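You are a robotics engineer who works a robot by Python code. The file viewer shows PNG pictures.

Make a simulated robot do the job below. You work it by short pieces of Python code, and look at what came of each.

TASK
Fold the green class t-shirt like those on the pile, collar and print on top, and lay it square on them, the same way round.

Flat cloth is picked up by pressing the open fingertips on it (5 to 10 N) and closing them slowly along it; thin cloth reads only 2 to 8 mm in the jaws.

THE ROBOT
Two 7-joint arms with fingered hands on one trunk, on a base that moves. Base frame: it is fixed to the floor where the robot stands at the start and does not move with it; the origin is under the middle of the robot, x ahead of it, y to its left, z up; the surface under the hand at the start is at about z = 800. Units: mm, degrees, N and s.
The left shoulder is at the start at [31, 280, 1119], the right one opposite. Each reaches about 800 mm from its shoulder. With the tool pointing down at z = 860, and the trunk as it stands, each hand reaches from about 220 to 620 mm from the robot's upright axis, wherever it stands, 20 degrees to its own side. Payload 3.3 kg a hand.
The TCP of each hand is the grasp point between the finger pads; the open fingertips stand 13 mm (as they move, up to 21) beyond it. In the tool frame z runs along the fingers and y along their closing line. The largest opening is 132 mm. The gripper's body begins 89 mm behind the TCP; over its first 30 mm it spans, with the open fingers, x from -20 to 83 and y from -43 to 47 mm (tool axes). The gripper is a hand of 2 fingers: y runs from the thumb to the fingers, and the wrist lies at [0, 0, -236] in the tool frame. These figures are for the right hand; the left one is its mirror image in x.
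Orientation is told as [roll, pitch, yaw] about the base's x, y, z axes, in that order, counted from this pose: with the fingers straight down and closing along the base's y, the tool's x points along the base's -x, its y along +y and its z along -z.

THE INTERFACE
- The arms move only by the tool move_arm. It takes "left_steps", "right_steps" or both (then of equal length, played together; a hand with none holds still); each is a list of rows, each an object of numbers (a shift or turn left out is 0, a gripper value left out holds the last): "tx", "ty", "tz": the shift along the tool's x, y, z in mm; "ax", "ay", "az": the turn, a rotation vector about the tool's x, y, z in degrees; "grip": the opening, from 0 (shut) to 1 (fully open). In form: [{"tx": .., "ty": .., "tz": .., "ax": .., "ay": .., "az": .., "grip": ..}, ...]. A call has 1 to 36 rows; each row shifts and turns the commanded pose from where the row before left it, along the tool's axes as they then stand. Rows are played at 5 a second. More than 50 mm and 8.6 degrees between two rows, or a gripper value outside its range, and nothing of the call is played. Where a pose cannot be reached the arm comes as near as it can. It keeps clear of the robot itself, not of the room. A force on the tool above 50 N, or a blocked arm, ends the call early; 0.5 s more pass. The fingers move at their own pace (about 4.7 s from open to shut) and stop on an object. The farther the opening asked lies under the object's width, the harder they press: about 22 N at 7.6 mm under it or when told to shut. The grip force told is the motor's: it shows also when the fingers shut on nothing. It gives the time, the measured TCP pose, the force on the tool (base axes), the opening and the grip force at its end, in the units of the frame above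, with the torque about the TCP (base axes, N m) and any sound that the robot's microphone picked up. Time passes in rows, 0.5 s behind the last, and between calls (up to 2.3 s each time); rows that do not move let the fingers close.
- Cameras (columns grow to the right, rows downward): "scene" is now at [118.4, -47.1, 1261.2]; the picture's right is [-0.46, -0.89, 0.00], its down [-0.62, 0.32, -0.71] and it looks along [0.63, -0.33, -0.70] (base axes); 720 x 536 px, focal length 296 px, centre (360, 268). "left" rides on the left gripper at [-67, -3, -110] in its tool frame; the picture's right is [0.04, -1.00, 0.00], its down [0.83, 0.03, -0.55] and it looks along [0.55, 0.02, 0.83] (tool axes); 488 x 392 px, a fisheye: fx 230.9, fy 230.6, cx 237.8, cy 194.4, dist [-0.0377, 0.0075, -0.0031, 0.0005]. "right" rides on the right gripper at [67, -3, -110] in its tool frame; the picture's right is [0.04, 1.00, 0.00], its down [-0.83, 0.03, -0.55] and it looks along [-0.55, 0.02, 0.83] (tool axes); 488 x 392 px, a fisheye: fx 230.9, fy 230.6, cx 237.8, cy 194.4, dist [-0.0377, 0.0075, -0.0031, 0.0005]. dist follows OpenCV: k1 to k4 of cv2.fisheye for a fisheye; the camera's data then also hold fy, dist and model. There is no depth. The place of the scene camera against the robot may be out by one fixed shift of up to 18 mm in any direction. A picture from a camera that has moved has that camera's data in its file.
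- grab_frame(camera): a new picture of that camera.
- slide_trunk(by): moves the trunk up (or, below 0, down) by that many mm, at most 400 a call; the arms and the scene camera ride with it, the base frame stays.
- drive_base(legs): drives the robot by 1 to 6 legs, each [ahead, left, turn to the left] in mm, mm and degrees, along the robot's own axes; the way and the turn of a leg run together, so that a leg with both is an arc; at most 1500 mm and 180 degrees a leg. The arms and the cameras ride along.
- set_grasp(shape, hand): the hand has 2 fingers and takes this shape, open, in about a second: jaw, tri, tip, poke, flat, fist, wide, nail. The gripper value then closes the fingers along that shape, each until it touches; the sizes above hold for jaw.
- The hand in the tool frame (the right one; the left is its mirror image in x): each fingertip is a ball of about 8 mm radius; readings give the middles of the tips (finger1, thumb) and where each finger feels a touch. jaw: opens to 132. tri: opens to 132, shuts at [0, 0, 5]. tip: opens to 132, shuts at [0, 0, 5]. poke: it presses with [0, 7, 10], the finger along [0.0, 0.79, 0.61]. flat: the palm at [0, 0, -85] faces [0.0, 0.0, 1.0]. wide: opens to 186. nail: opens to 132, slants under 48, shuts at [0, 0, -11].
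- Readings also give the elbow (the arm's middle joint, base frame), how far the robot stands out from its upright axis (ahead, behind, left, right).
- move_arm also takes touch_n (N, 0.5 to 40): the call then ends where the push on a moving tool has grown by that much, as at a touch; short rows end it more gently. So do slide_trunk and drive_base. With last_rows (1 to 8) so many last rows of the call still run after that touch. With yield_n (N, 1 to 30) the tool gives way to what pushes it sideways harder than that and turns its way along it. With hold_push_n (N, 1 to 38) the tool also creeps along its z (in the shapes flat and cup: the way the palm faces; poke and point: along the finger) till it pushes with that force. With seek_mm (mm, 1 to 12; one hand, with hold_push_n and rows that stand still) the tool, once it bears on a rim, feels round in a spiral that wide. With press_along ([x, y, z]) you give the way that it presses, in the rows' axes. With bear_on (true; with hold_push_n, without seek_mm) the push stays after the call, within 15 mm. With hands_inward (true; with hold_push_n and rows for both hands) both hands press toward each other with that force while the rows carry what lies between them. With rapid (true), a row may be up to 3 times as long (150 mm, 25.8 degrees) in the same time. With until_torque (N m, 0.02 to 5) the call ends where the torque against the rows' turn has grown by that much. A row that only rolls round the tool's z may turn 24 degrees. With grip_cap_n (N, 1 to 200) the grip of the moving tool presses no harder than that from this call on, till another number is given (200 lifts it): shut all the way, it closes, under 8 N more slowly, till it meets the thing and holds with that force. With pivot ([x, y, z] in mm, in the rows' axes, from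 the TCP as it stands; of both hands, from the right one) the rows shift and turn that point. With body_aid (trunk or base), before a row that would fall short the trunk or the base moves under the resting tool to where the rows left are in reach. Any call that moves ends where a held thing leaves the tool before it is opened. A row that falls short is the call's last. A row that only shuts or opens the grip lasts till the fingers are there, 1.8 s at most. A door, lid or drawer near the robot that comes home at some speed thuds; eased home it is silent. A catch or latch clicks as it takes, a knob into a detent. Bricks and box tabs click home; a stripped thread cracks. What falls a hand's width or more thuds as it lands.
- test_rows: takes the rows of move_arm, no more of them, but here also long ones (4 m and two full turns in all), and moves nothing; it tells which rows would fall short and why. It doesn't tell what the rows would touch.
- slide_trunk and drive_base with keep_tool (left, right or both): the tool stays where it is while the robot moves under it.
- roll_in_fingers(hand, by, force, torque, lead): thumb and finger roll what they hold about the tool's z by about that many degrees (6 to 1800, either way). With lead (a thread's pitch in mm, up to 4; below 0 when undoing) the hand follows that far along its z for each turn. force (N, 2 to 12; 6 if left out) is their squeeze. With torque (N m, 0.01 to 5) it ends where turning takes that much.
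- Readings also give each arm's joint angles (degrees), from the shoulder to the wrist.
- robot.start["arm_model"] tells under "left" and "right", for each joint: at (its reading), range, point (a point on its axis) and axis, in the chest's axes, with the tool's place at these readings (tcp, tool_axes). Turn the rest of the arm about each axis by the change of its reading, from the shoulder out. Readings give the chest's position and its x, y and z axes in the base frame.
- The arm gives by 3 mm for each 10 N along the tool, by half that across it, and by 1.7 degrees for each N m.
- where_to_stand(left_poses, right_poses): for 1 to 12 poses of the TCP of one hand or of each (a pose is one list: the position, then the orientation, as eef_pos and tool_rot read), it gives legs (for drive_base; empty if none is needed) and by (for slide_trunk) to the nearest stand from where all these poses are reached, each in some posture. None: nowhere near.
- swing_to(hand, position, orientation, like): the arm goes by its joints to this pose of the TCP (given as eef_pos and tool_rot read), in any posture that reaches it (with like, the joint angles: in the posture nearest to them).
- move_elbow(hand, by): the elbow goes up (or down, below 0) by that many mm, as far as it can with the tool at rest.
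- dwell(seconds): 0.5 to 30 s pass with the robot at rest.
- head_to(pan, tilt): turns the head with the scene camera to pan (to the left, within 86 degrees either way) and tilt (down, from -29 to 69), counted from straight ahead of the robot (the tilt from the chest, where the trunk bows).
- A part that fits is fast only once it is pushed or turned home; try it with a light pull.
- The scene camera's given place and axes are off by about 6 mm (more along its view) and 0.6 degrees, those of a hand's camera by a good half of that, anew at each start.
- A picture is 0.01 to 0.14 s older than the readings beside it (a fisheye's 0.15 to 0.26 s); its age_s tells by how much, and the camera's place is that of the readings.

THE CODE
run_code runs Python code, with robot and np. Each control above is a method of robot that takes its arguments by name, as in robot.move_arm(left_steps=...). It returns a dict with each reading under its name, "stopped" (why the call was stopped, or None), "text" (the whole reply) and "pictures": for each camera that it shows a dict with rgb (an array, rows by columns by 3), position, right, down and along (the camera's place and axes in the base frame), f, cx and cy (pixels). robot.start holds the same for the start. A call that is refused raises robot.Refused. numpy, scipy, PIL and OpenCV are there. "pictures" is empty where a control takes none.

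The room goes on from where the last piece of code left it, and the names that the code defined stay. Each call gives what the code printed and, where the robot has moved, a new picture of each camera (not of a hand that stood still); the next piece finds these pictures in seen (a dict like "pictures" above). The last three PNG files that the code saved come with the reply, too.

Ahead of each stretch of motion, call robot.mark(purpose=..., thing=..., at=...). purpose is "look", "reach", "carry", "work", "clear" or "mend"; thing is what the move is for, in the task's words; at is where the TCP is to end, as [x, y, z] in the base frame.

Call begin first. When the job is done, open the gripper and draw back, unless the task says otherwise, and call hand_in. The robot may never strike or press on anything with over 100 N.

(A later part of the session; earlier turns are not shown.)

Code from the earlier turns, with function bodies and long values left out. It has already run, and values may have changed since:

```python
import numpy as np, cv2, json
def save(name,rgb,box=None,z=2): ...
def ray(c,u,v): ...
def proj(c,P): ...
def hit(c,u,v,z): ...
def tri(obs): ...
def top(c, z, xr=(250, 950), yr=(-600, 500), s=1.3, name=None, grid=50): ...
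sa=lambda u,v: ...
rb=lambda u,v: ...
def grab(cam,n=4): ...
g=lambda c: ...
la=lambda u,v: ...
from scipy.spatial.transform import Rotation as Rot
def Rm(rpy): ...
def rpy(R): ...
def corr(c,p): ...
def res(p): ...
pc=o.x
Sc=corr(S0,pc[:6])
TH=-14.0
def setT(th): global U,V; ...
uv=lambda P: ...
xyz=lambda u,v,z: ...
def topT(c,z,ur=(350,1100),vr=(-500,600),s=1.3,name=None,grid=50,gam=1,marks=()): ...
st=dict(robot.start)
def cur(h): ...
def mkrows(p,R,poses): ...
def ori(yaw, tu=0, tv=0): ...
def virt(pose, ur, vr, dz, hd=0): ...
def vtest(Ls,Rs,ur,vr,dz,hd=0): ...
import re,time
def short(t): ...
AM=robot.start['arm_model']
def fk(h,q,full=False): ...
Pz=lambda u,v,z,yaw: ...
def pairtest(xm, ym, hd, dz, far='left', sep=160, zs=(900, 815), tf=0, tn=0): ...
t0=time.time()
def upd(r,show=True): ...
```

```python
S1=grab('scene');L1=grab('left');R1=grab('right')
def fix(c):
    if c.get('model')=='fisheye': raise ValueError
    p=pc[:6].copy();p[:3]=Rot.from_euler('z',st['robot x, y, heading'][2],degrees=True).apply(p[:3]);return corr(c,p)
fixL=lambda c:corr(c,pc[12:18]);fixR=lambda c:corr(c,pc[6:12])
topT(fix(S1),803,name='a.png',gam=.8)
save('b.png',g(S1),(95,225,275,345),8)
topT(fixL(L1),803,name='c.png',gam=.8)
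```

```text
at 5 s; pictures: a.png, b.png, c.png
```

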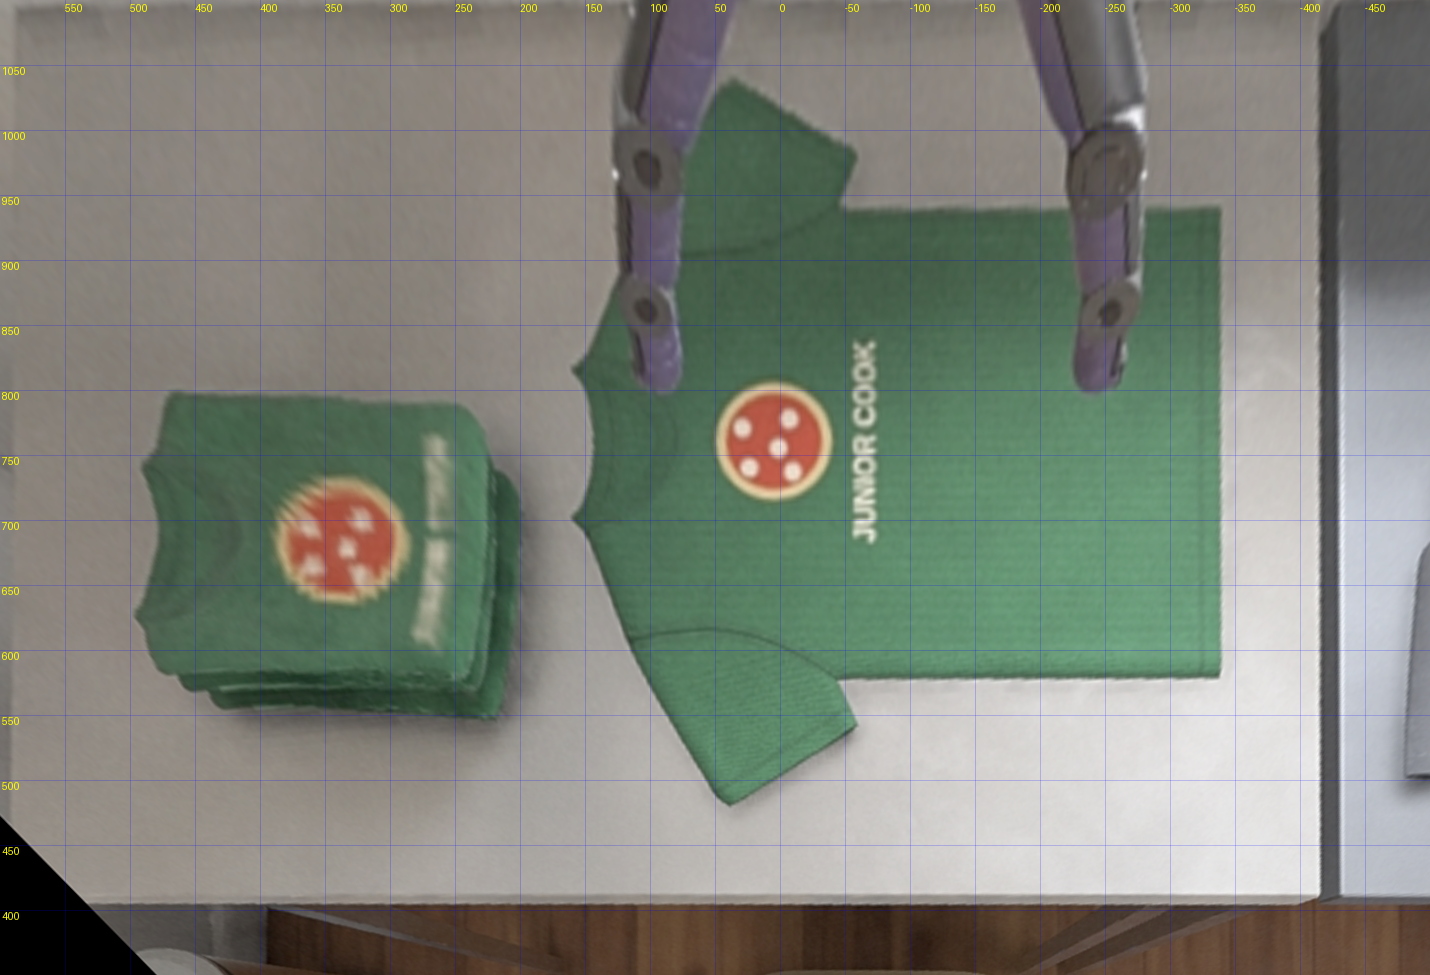

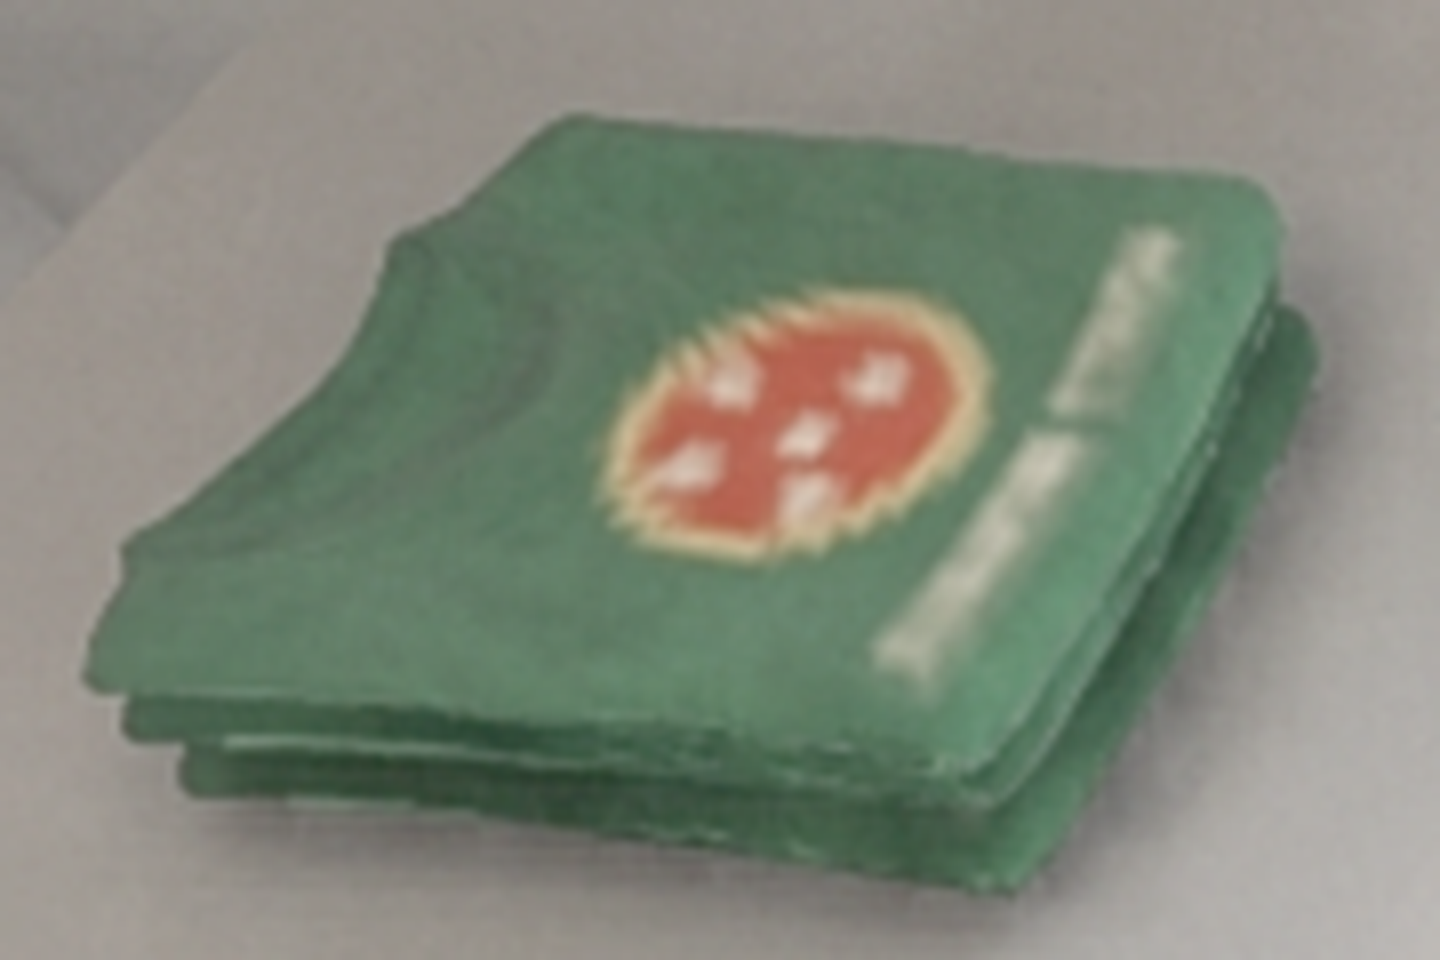

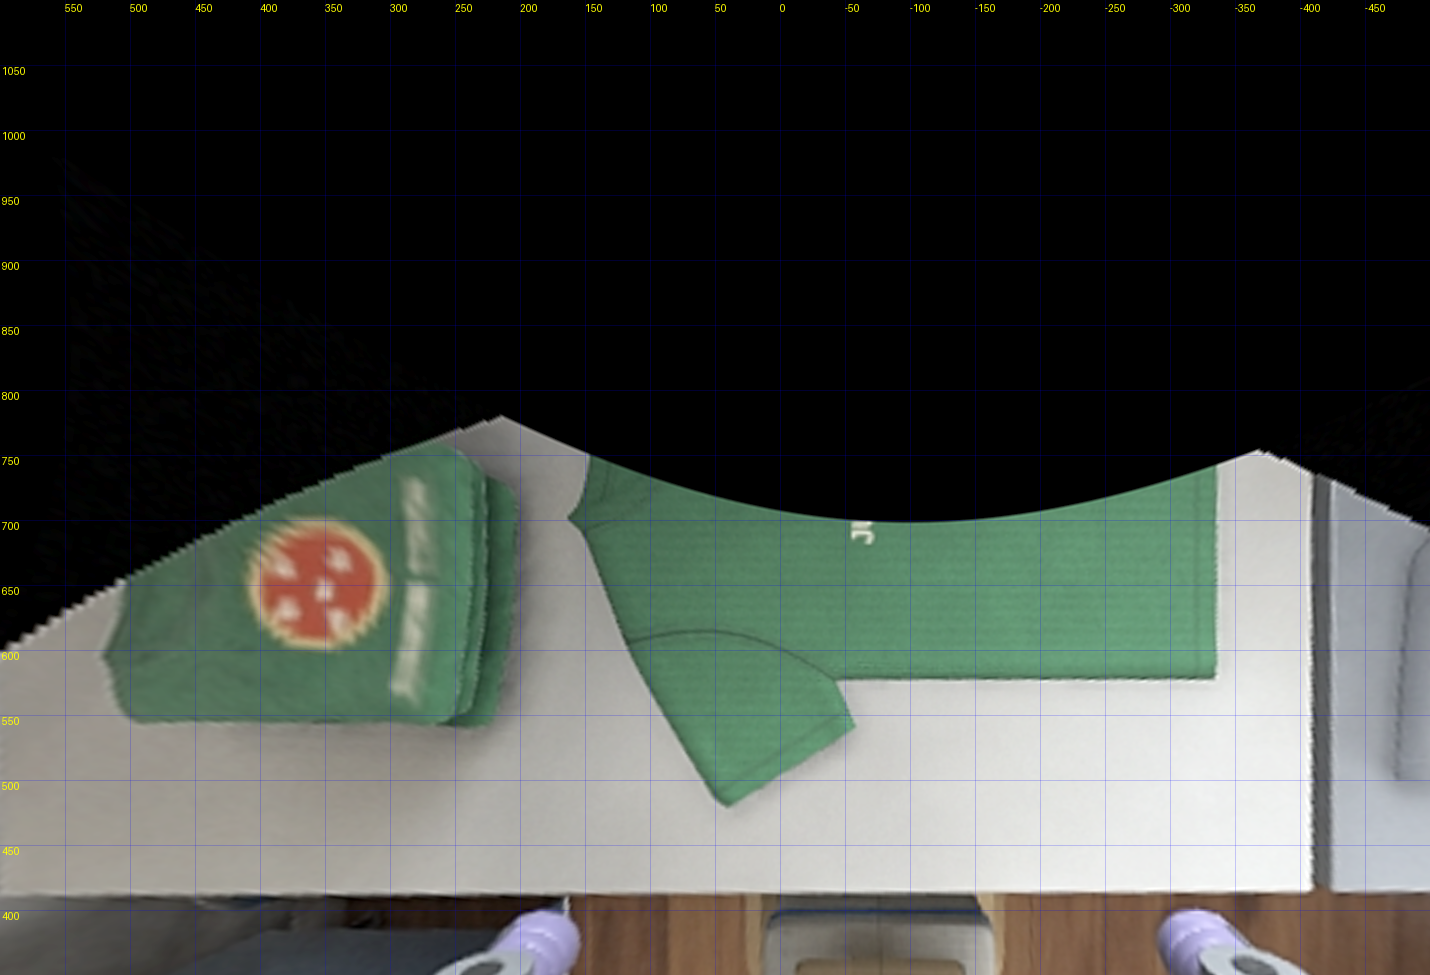

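```python
S1c=fix(S1);L1c=fixL(L1)
s1=lambda u,v:(S1c,95+u/8-.44,225+v/8-.44); s0=lambda u,v:(Sc,40+u/7-.43,205+v/7-.43)
l1=lambda u,v:(L1c,*proj(L1c,xyz(u,v,803)))
for nm,obs in[('dot',[s1(805,437),s0(790,392),l1(646,351)]),('collar tip',[s1(122,548),s0(105,605),l1(596,521)])]:
    P,e=tri(obs);print(nm,uv(P).round(1),np.round(e,1))
topT(S1c,852,(500,800),(150,480),3.5,name='a.png',gam=.7,grid=25)
topT(L1c,852,(500,800),(150,480),3.5,name='b.png',gam=.7,grid=25)
```

```text
dot [638.5 294.1 852.5] [1.5 2.5 2.5]
collar tip [594.7 446.8 848.6] [1.7 1.9 3.1]
at 5 s; pictures: a.png, b.png
```

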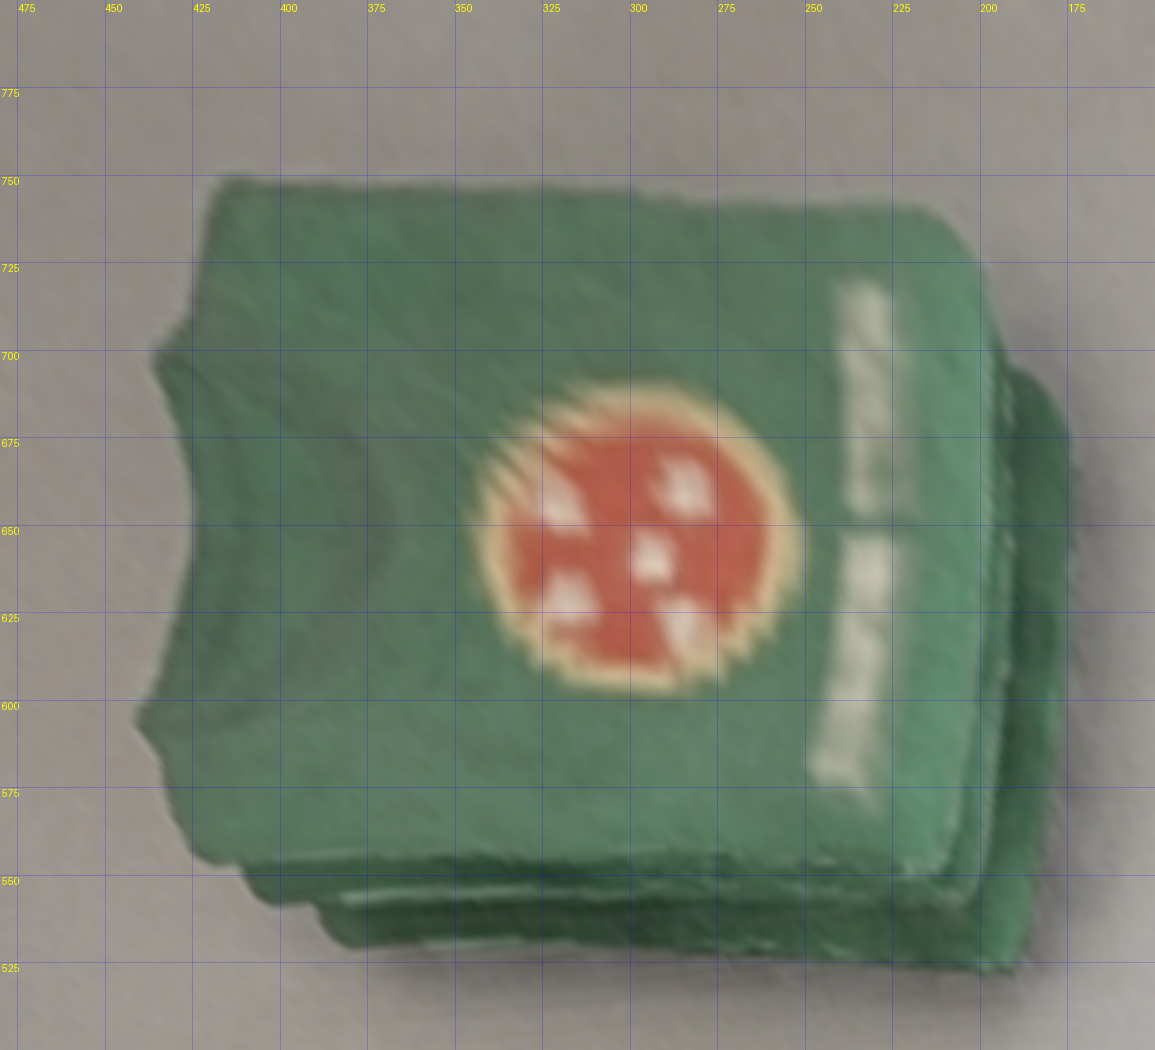

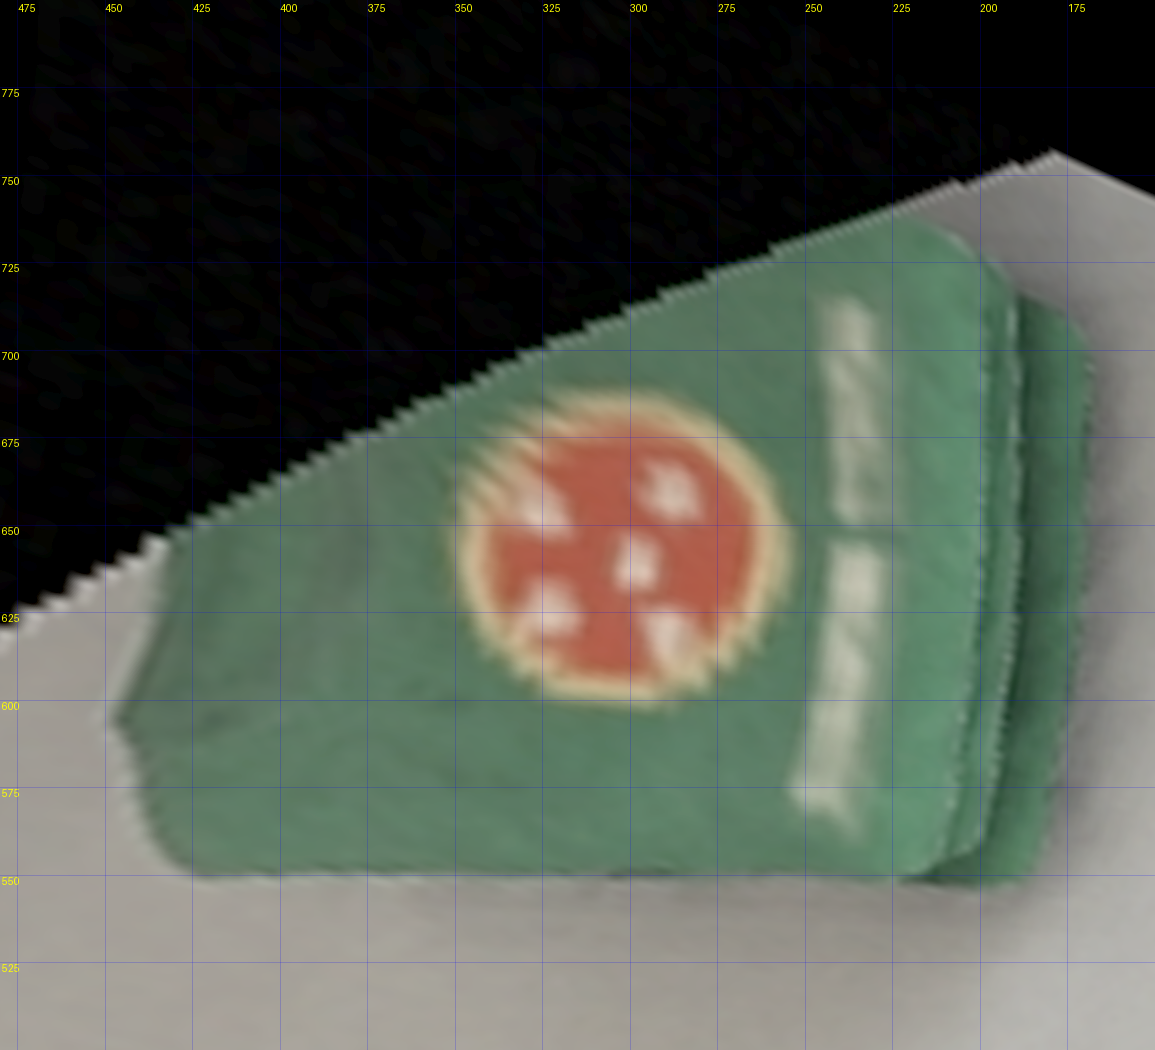

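```python
from scipy.spatial.transform import Slerp
def seg(p0,R0_,p1,R1_,n,grip=None,ease=True,mid=None):
    sl=Slerp([0,1],Rot.from_matrix([R0_,R1_]));out=[]
    for i in range(1,n+1):
        t=i/n
        if ease:t=0.5*t+0.5*(3*t*t-2*t**3)
        p=p0+(p1-p0)*t if mid is None else (1-t)**2*p0+2*t*(1-t)*mid+t*t*p1
        out.append((p,sl(t).as_matrix(),grip))
    return out
cmd={}
def go(Lp=None,Rp=None,test=False,frm=None,show=True,**kw):
    a={}
    for h,ps in(('left',Lp),('right',Rp)):
        if ps is not None:a[h+'_steps']=mkrows(*(frm[h] if frm else cur(h)),ps)
    if test: 
        t=short(robot.test_rows(**a)['text']);print(t);return t
    r=upd(robot.move_arm(**a,**kw),show)
    for h,ps in(('left',Lp),('right',Rp)):
        if ps is not None:cmd[h]=ps[-1][:2]
    return r
G=46/132
A={'left':xyz(662,108,845),'right':xyz(662,-317,845)}
Lp=seg(*cur('left'),A['left'],ori(90),17,G,mid=xyz(655,100,990));Rp=seg(*cur('right'),A['right'],ori(90),17,G,mid=xyz(655,-320,1020))
if 'every row' in go(Lp,Rp,test=True):
    robot.mark(purpose='reach',thing='green class t-shirt',at=xyz(662,108,812).round().tolist())
    r=go(Lp,Rp)
```

```text
every row is in reach
stopped: None clock 9.3
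left uvz [662.  109.6 845.2] rot [0.2, 0.0, 76.2] F [-0.2  0.1  0.1] w 45.5 gf 0.0 tips [[0.1, 30.7, 4.8], [0.0, -31.9, 5.6]] q [102.4, 8.5, -123.7, 65.2, -64.5, 22.6, -31.2]
right uvz [ 661.  -316.2  846.3] rot [0.0, 0.1, 75.7] F [-0.2  0.   0.1] w 45.5 gf 0.0 tips [[0.2, 30.9, 4.9], [0.3, -32.1, 5.1]] q [104.7, 14.4, -127.2, 70.1, -61.6, 22.6, -32.4]
robot uv [174.  -81.6] hd 0.1 chest [161.8, -125.4, 1178.8]
  > left joints allow a turn about the tool's z of: [150.0, -220.0]
  > right joints allow a turn about the tool's z of: [220.0, -150.0]
at 9 s; pictures: scene, right, left
```

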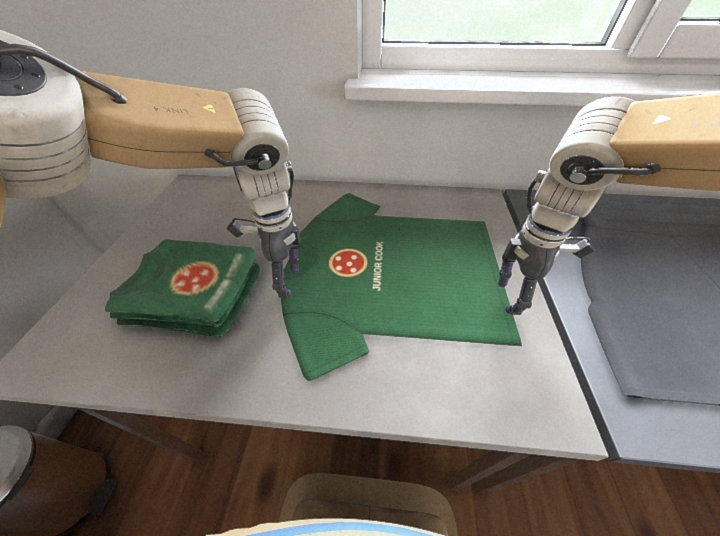

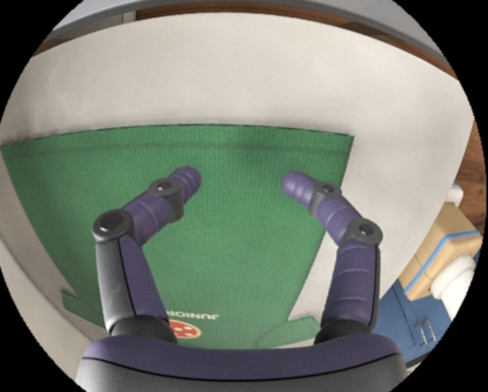

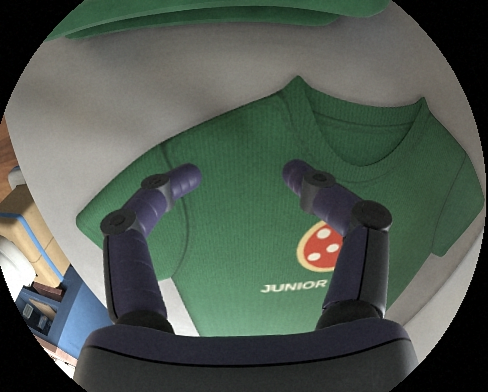

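```python
L2=fixL(grab('left'));R2=fixR(grab('right'))
topT(L2,805,(520,860),(0,220),3.5,name='a.png',gam=.7,grid=25,marks=[(662-31,108),(662+31,108)])
topT(R2,805,(520,860),(-400,-200),3.5,name='b.png',gam=.7,grid=25,marks=[(662-31,-317),(662+31,-317)])
save('c.png',g(L2),(200,50,488,220),5)
```

```text
at 9 s; pictures: a.png, b.png, c.png
```

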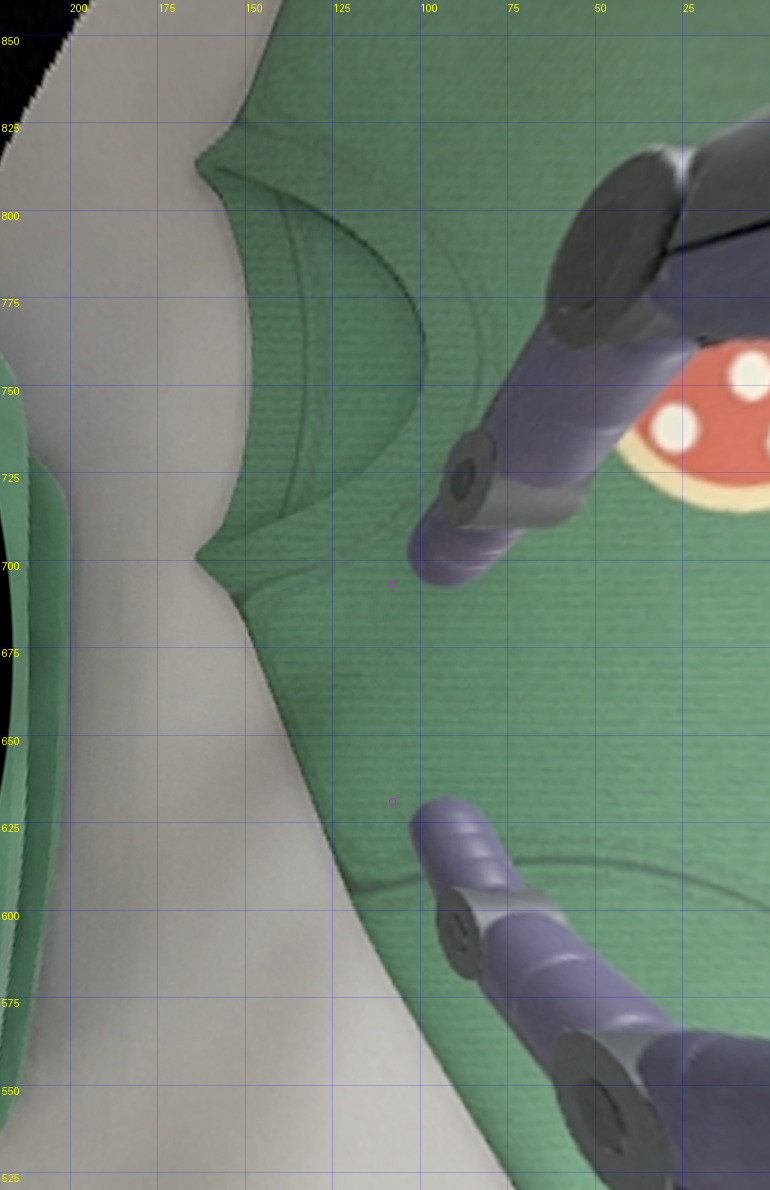

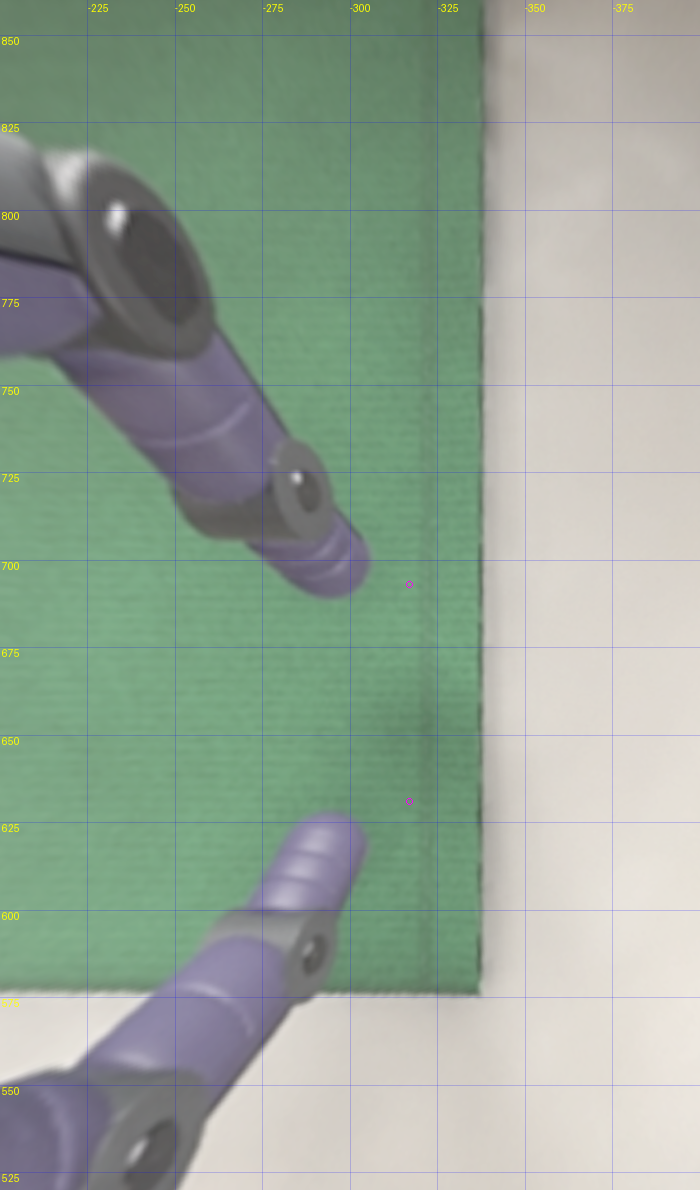

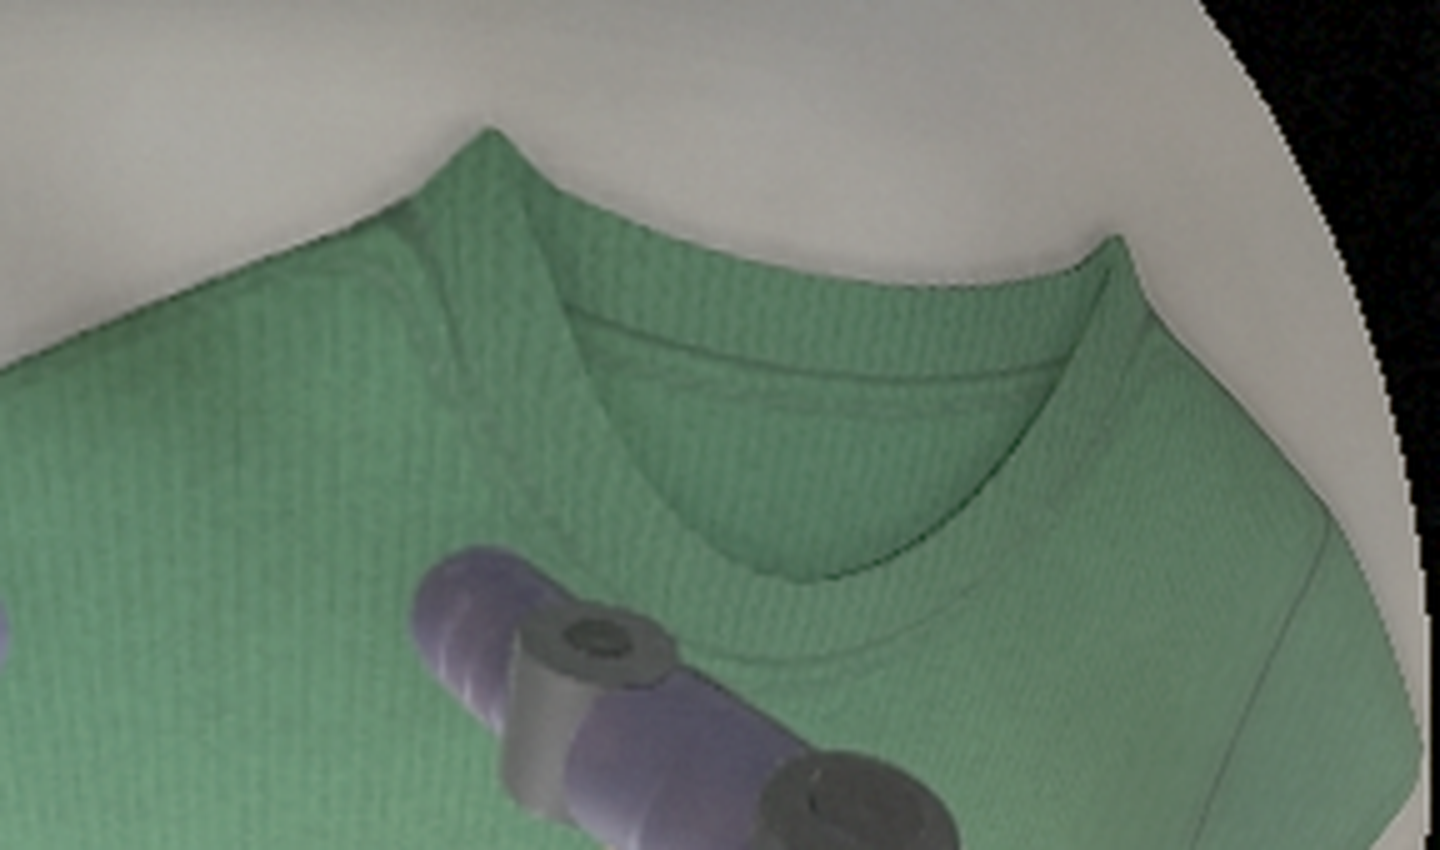

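```python
A={'left':xyz(661,110,823),'right':xyz(661,-317,823)}
r=go(seg(*cur('left'),A['left'],ori(90),3),seg(*cur('right'),A['right'],ori(90),3),show=False)
r=upd(robot.move_arm(left_steps=[{}]*7,right_steps=[{}]*7,hold_push_n=7))
```

```text
stopped: None clock 12.8
left uvz [659.6 109.6 815.4] rot [-0.2, 0.0, 75.6] F [-0.1 -0.   7.9] w 46.3 gf 0.0 tips [[0.1, 30.7, 4.8], [0.0, -31.9, 5.6]] q [98.6, 8.3, -124.4, 64.1, -61.8, 19.9, -31.5]
right uvz [ 661.  -317.1  814.8] rot [0.1, 0.1, 76.2] F [-0.   0.2  7.2] w 46.3 gf 0.1 tips [[0.0, 30.3, 5.2], [0.3, -32.1, 5.1]] q [100.3, 13.4, -128.3, 66.7, -58.9, 21.2, -33.8]
robot uv [174.  -81.6] hd 0.1 chest [160.5, -125.0, 1178.9]
  > left_mean force: [-0.04, 0.14, 3.65]
  > right_mean force: [-0.01, 0.01, 3.78]
  > left joints allow a turn about the tool's z of: [150.0, -220.0]
  > right joints allow a turn about the tool's z of: [220.0, -150.0]
at 13 s; pictures: scene, right, left
```

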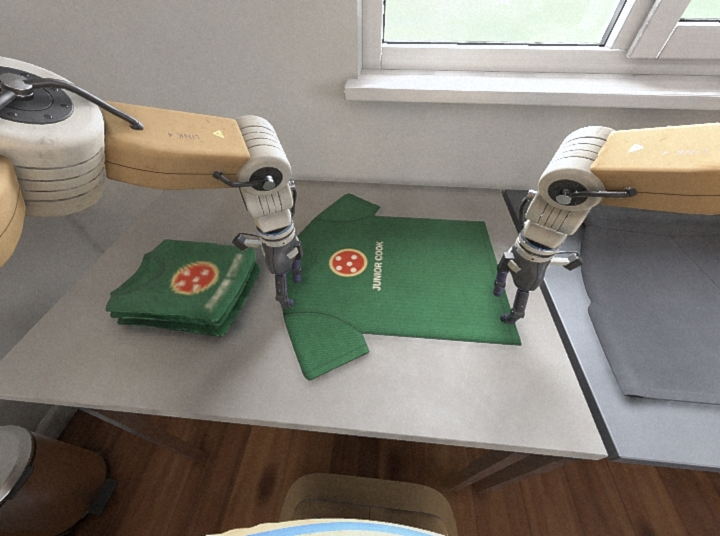

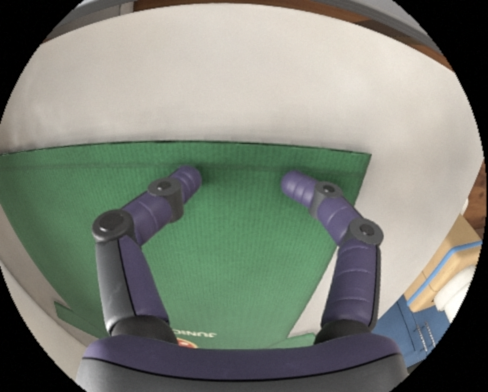

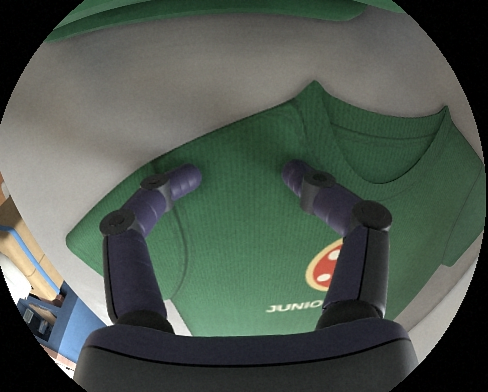

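```python
robot.mark(purpose='work',thing='green class t-shirt',at=xyz(661,110,815).round().tolist())
rows=[{'grip':w/132} for w in(42,38,34,30,26,22,18,14,0)]+[{'grip':0}]*3
r=upd(robot.move_arm(left_steps=rows,right_steps=rows,hold_push_n=7))
save('a.png',g(r['pictures']['left']),(100,60,400,260),4.5);save('b.png',g(r['pictures']['right']),(100,80,400,280),4.5)
```

```text
stopped: None clock 19.0
left uvz [660.6 109.2 813.2] rot [-0.5, 0.1, 75.6] F [ 1.3 -0.4  6.9] w 11.9 gf 22.5 tips [[-0.3, 6.5, 1.6], [0.1, -10.3, 2.2]] q [98.3, 8.3, -124.3, 64.1, -61.5, 19.4, -31.4]
right uvz [ 662.  -316.7  813.2] rot [-0.1, 0.1, 76.2] F [0.3 0.1 6.4] w 10.6 gf 22.2 tips [[0.8, 7.2, 2.3], [0.1, -10.6, 3.0]] q [100.0, 13.4, -128.2, 66.7, -58.8, 20.8, -33.8]
robot uv [174.  -81.6] hd 0.1 chest [160.9, -125.1, 1178.8]
  > left_mean force: [0.4, -0.35, 6.58]
  > right_mean force: [0.28, -0.08, 6.67]
  > left joints allow a turn about the tool's z of: [150.0, -220.0]
  > right joints allow a turn about the tool's z of: [220.0, -150.0]
Traceback (most recent call last):
  File "code18", line 5, in <module>
    save('a.png',g(r['pictures']['left']),(100,60,400,260),4.5);save('b.png',g(r['pictures']['right']),(100,80,400,280),4.5)
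                   ~~~~~~~~~~~~~^^^^^^^^
KeyError: 'left'
at 19 s; pictures: scene, right, left
```

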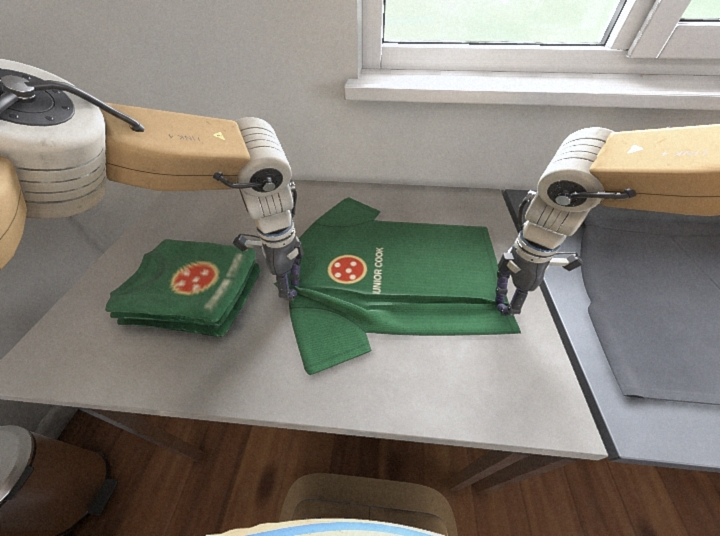

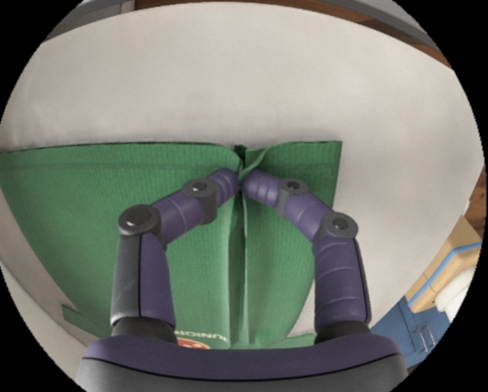

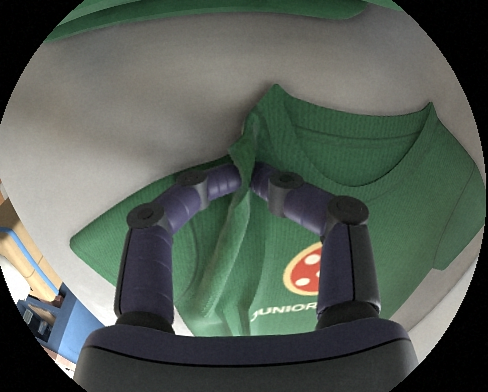

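```python
Lx=grab('left');Rx=grab('right');Sx=grab('scene')
save('a.png',g(Lx),(140,70,340,250),6);save('b.png',g(Rx),(150,110,360,260),6);save('c.png',g(Sx),(260,190,550,390),5)
```

```text
at 19 s; pictures: a.png, b.png, c.png
```

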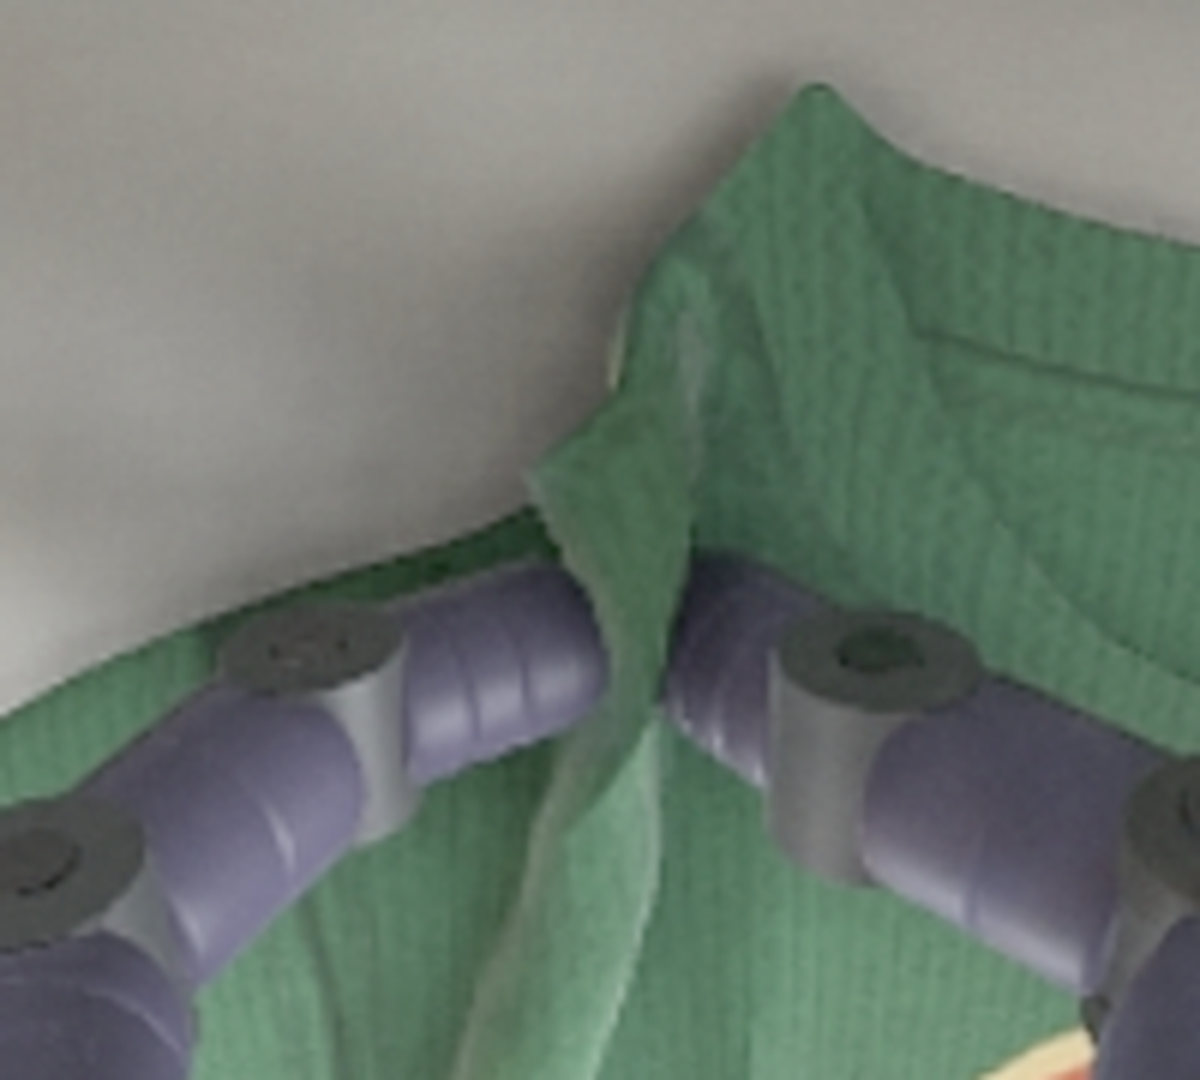

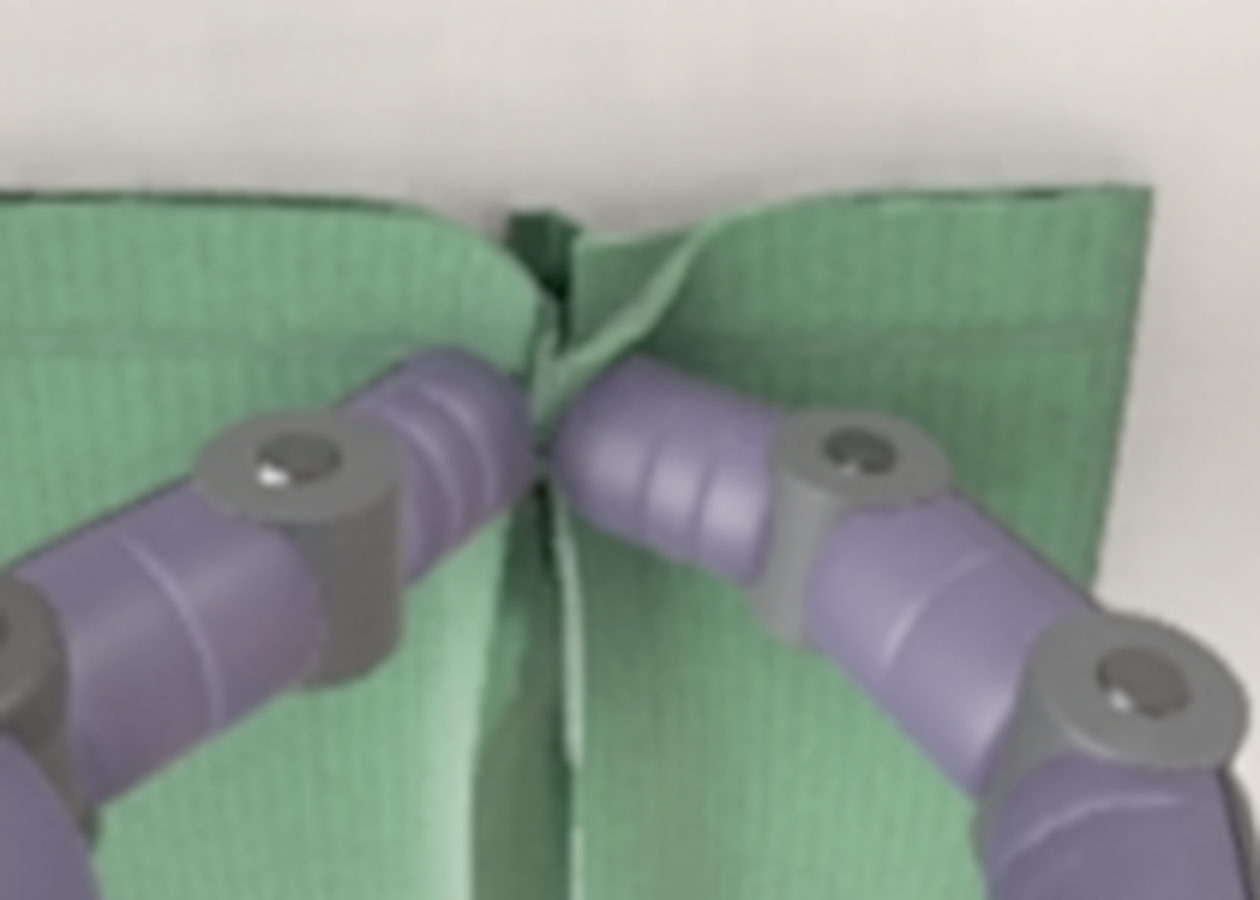

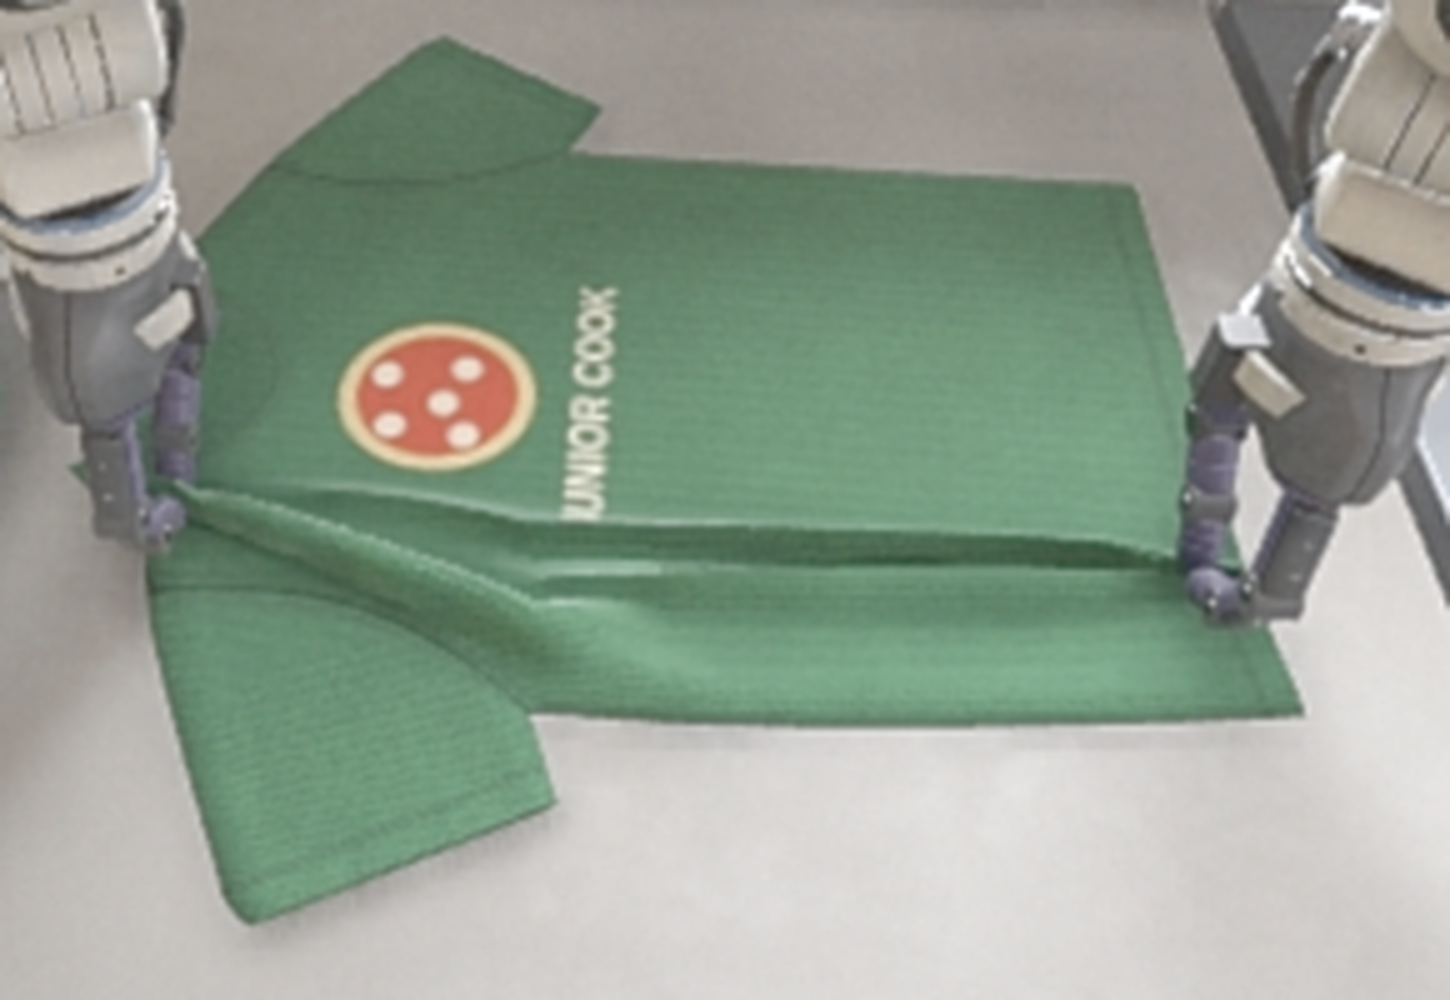

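```python
Lp=seg(*cur('left'),xyz(715,111,995),ori(90),12,mid=xyz(668,111,900));Rp=seg(*cur('right'),xyz(715,-320,995),ori(90),12,mid=xyz(668,-319,900))
if 'every row' in go(Lp,Rp,test=True):
    robot.mark(purpose='work',thing='green class t-shirt',at=xyz(715,111,995).round().tolist())
    r=go(Lp,Rp)
```

```text
left hand would fall short: row 11, 12 (row 11: joint 3 at its end ; short by 8.0 mm and 0.0 degrees | right hand would fall short: row 12 (row 12: joint 3 at its end ; short by 12.0 mm and 0.0 degrees
at 19 s; pictures: scene
```

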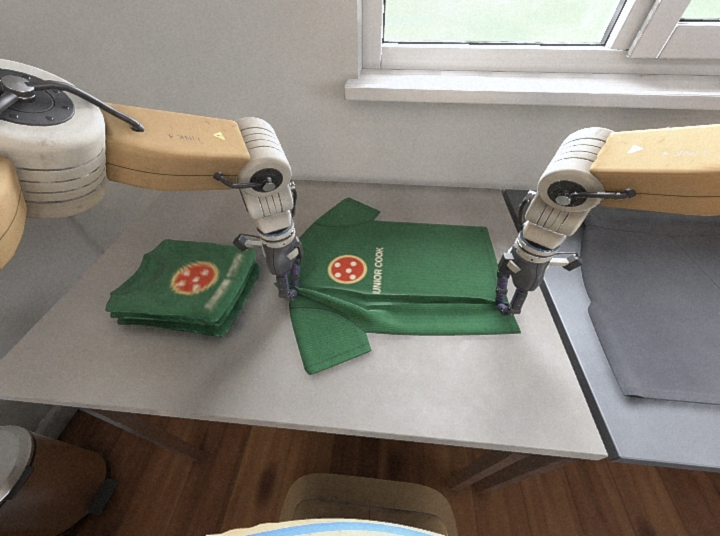

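```python
Lp=seg(*cur('left'),xyz(715,111,995),ori(90,8),12,mid=xyz(668,111,900));Rp=seg(*cur('right'),xyz(715,-320,995),ori(90,8),12,mid=xyz(668,-319,900))
if 'every row' in go(Lp,Rp,test=True):
    robot.mark(purpose='work',thing='green class t-shirt',at=xyz(715,111,995).round().tolist())
    r=go(Lp,Rp)
```

```text
every row is in reach
stopped: None clock 22.6
left uvz [714.9 112.2 992.1] rot [-7.7, -0.3, 76.4] F [-0.2 -0.6 -0.5] w 11.5 gf 22.2 tips [[-0.3, 6.5, 1.6], [0.1, -10.3, 2.2]] q [117.7, 3.6, -124.9, 53.8, -73.2, 33.9, -40.0]
right uvz [ 714.2 -321.1  992.1] rot [-8.1, -0.2, 76.1] F [-0.1  0.5 -0.6] w 10.4 gf 22.0 tips [[0.8, 7.2, 2.3], [0.1, -10.6, 3.0]] q [119.3, 11.4, -126.0, 60.1, -71.0, 32.2, -41.9]
robot uv [174.  -81.6] hd 0.1 chest [162.0, -125.4, 1179.2]
  > left joints allow a turn about the tool's z of: [150.0, -220.0]
  > right joints allow a turn about the tool's z of: [220.0, -140.0]
at 23 s; pictures: scene, right, left
```

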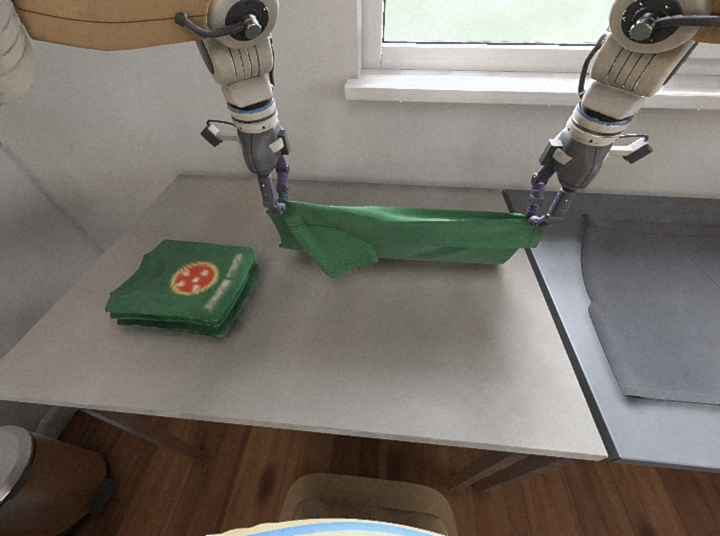

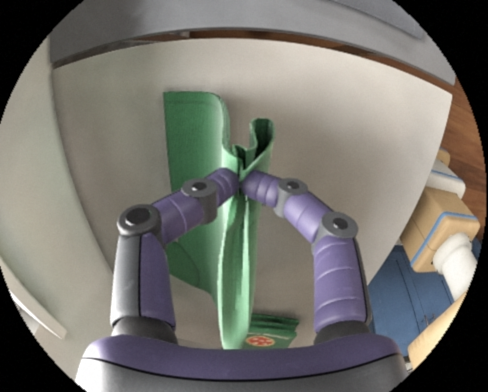

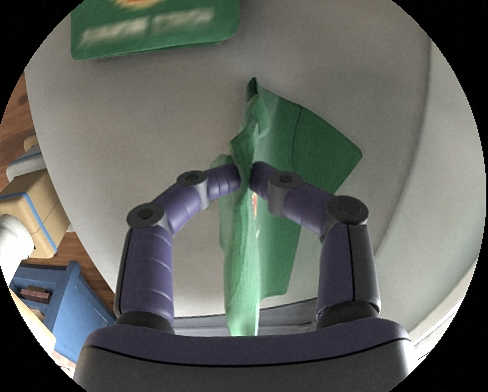

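```python
Lx=grab('left');Rx=grab('right');Sx=grab('scene')
save('a.png',g(Lx),(170,60,380,340),4);save('b.png',g(Rx),(140,70,350,350),4);save('c.png',g(Sx),(250,170,570,300),4.8)
c=fix(Sx)
for nm,p in[('sleeve tip',(333,278)),('flap edge',(460,248)),('top mid',(420,209))]:
    d=ray(c,*p);t=(708-c['position']@U)/(d@U);print(nm,uv(c['position']+t*d).round(0))
```

```text
sleeve tip [708.  31. 804.]
flap edge [ 708. -216.  917.]
top mid [ 708. -130. 1001.]
at 26 s; pictures: a.png, b.png, c.png
```

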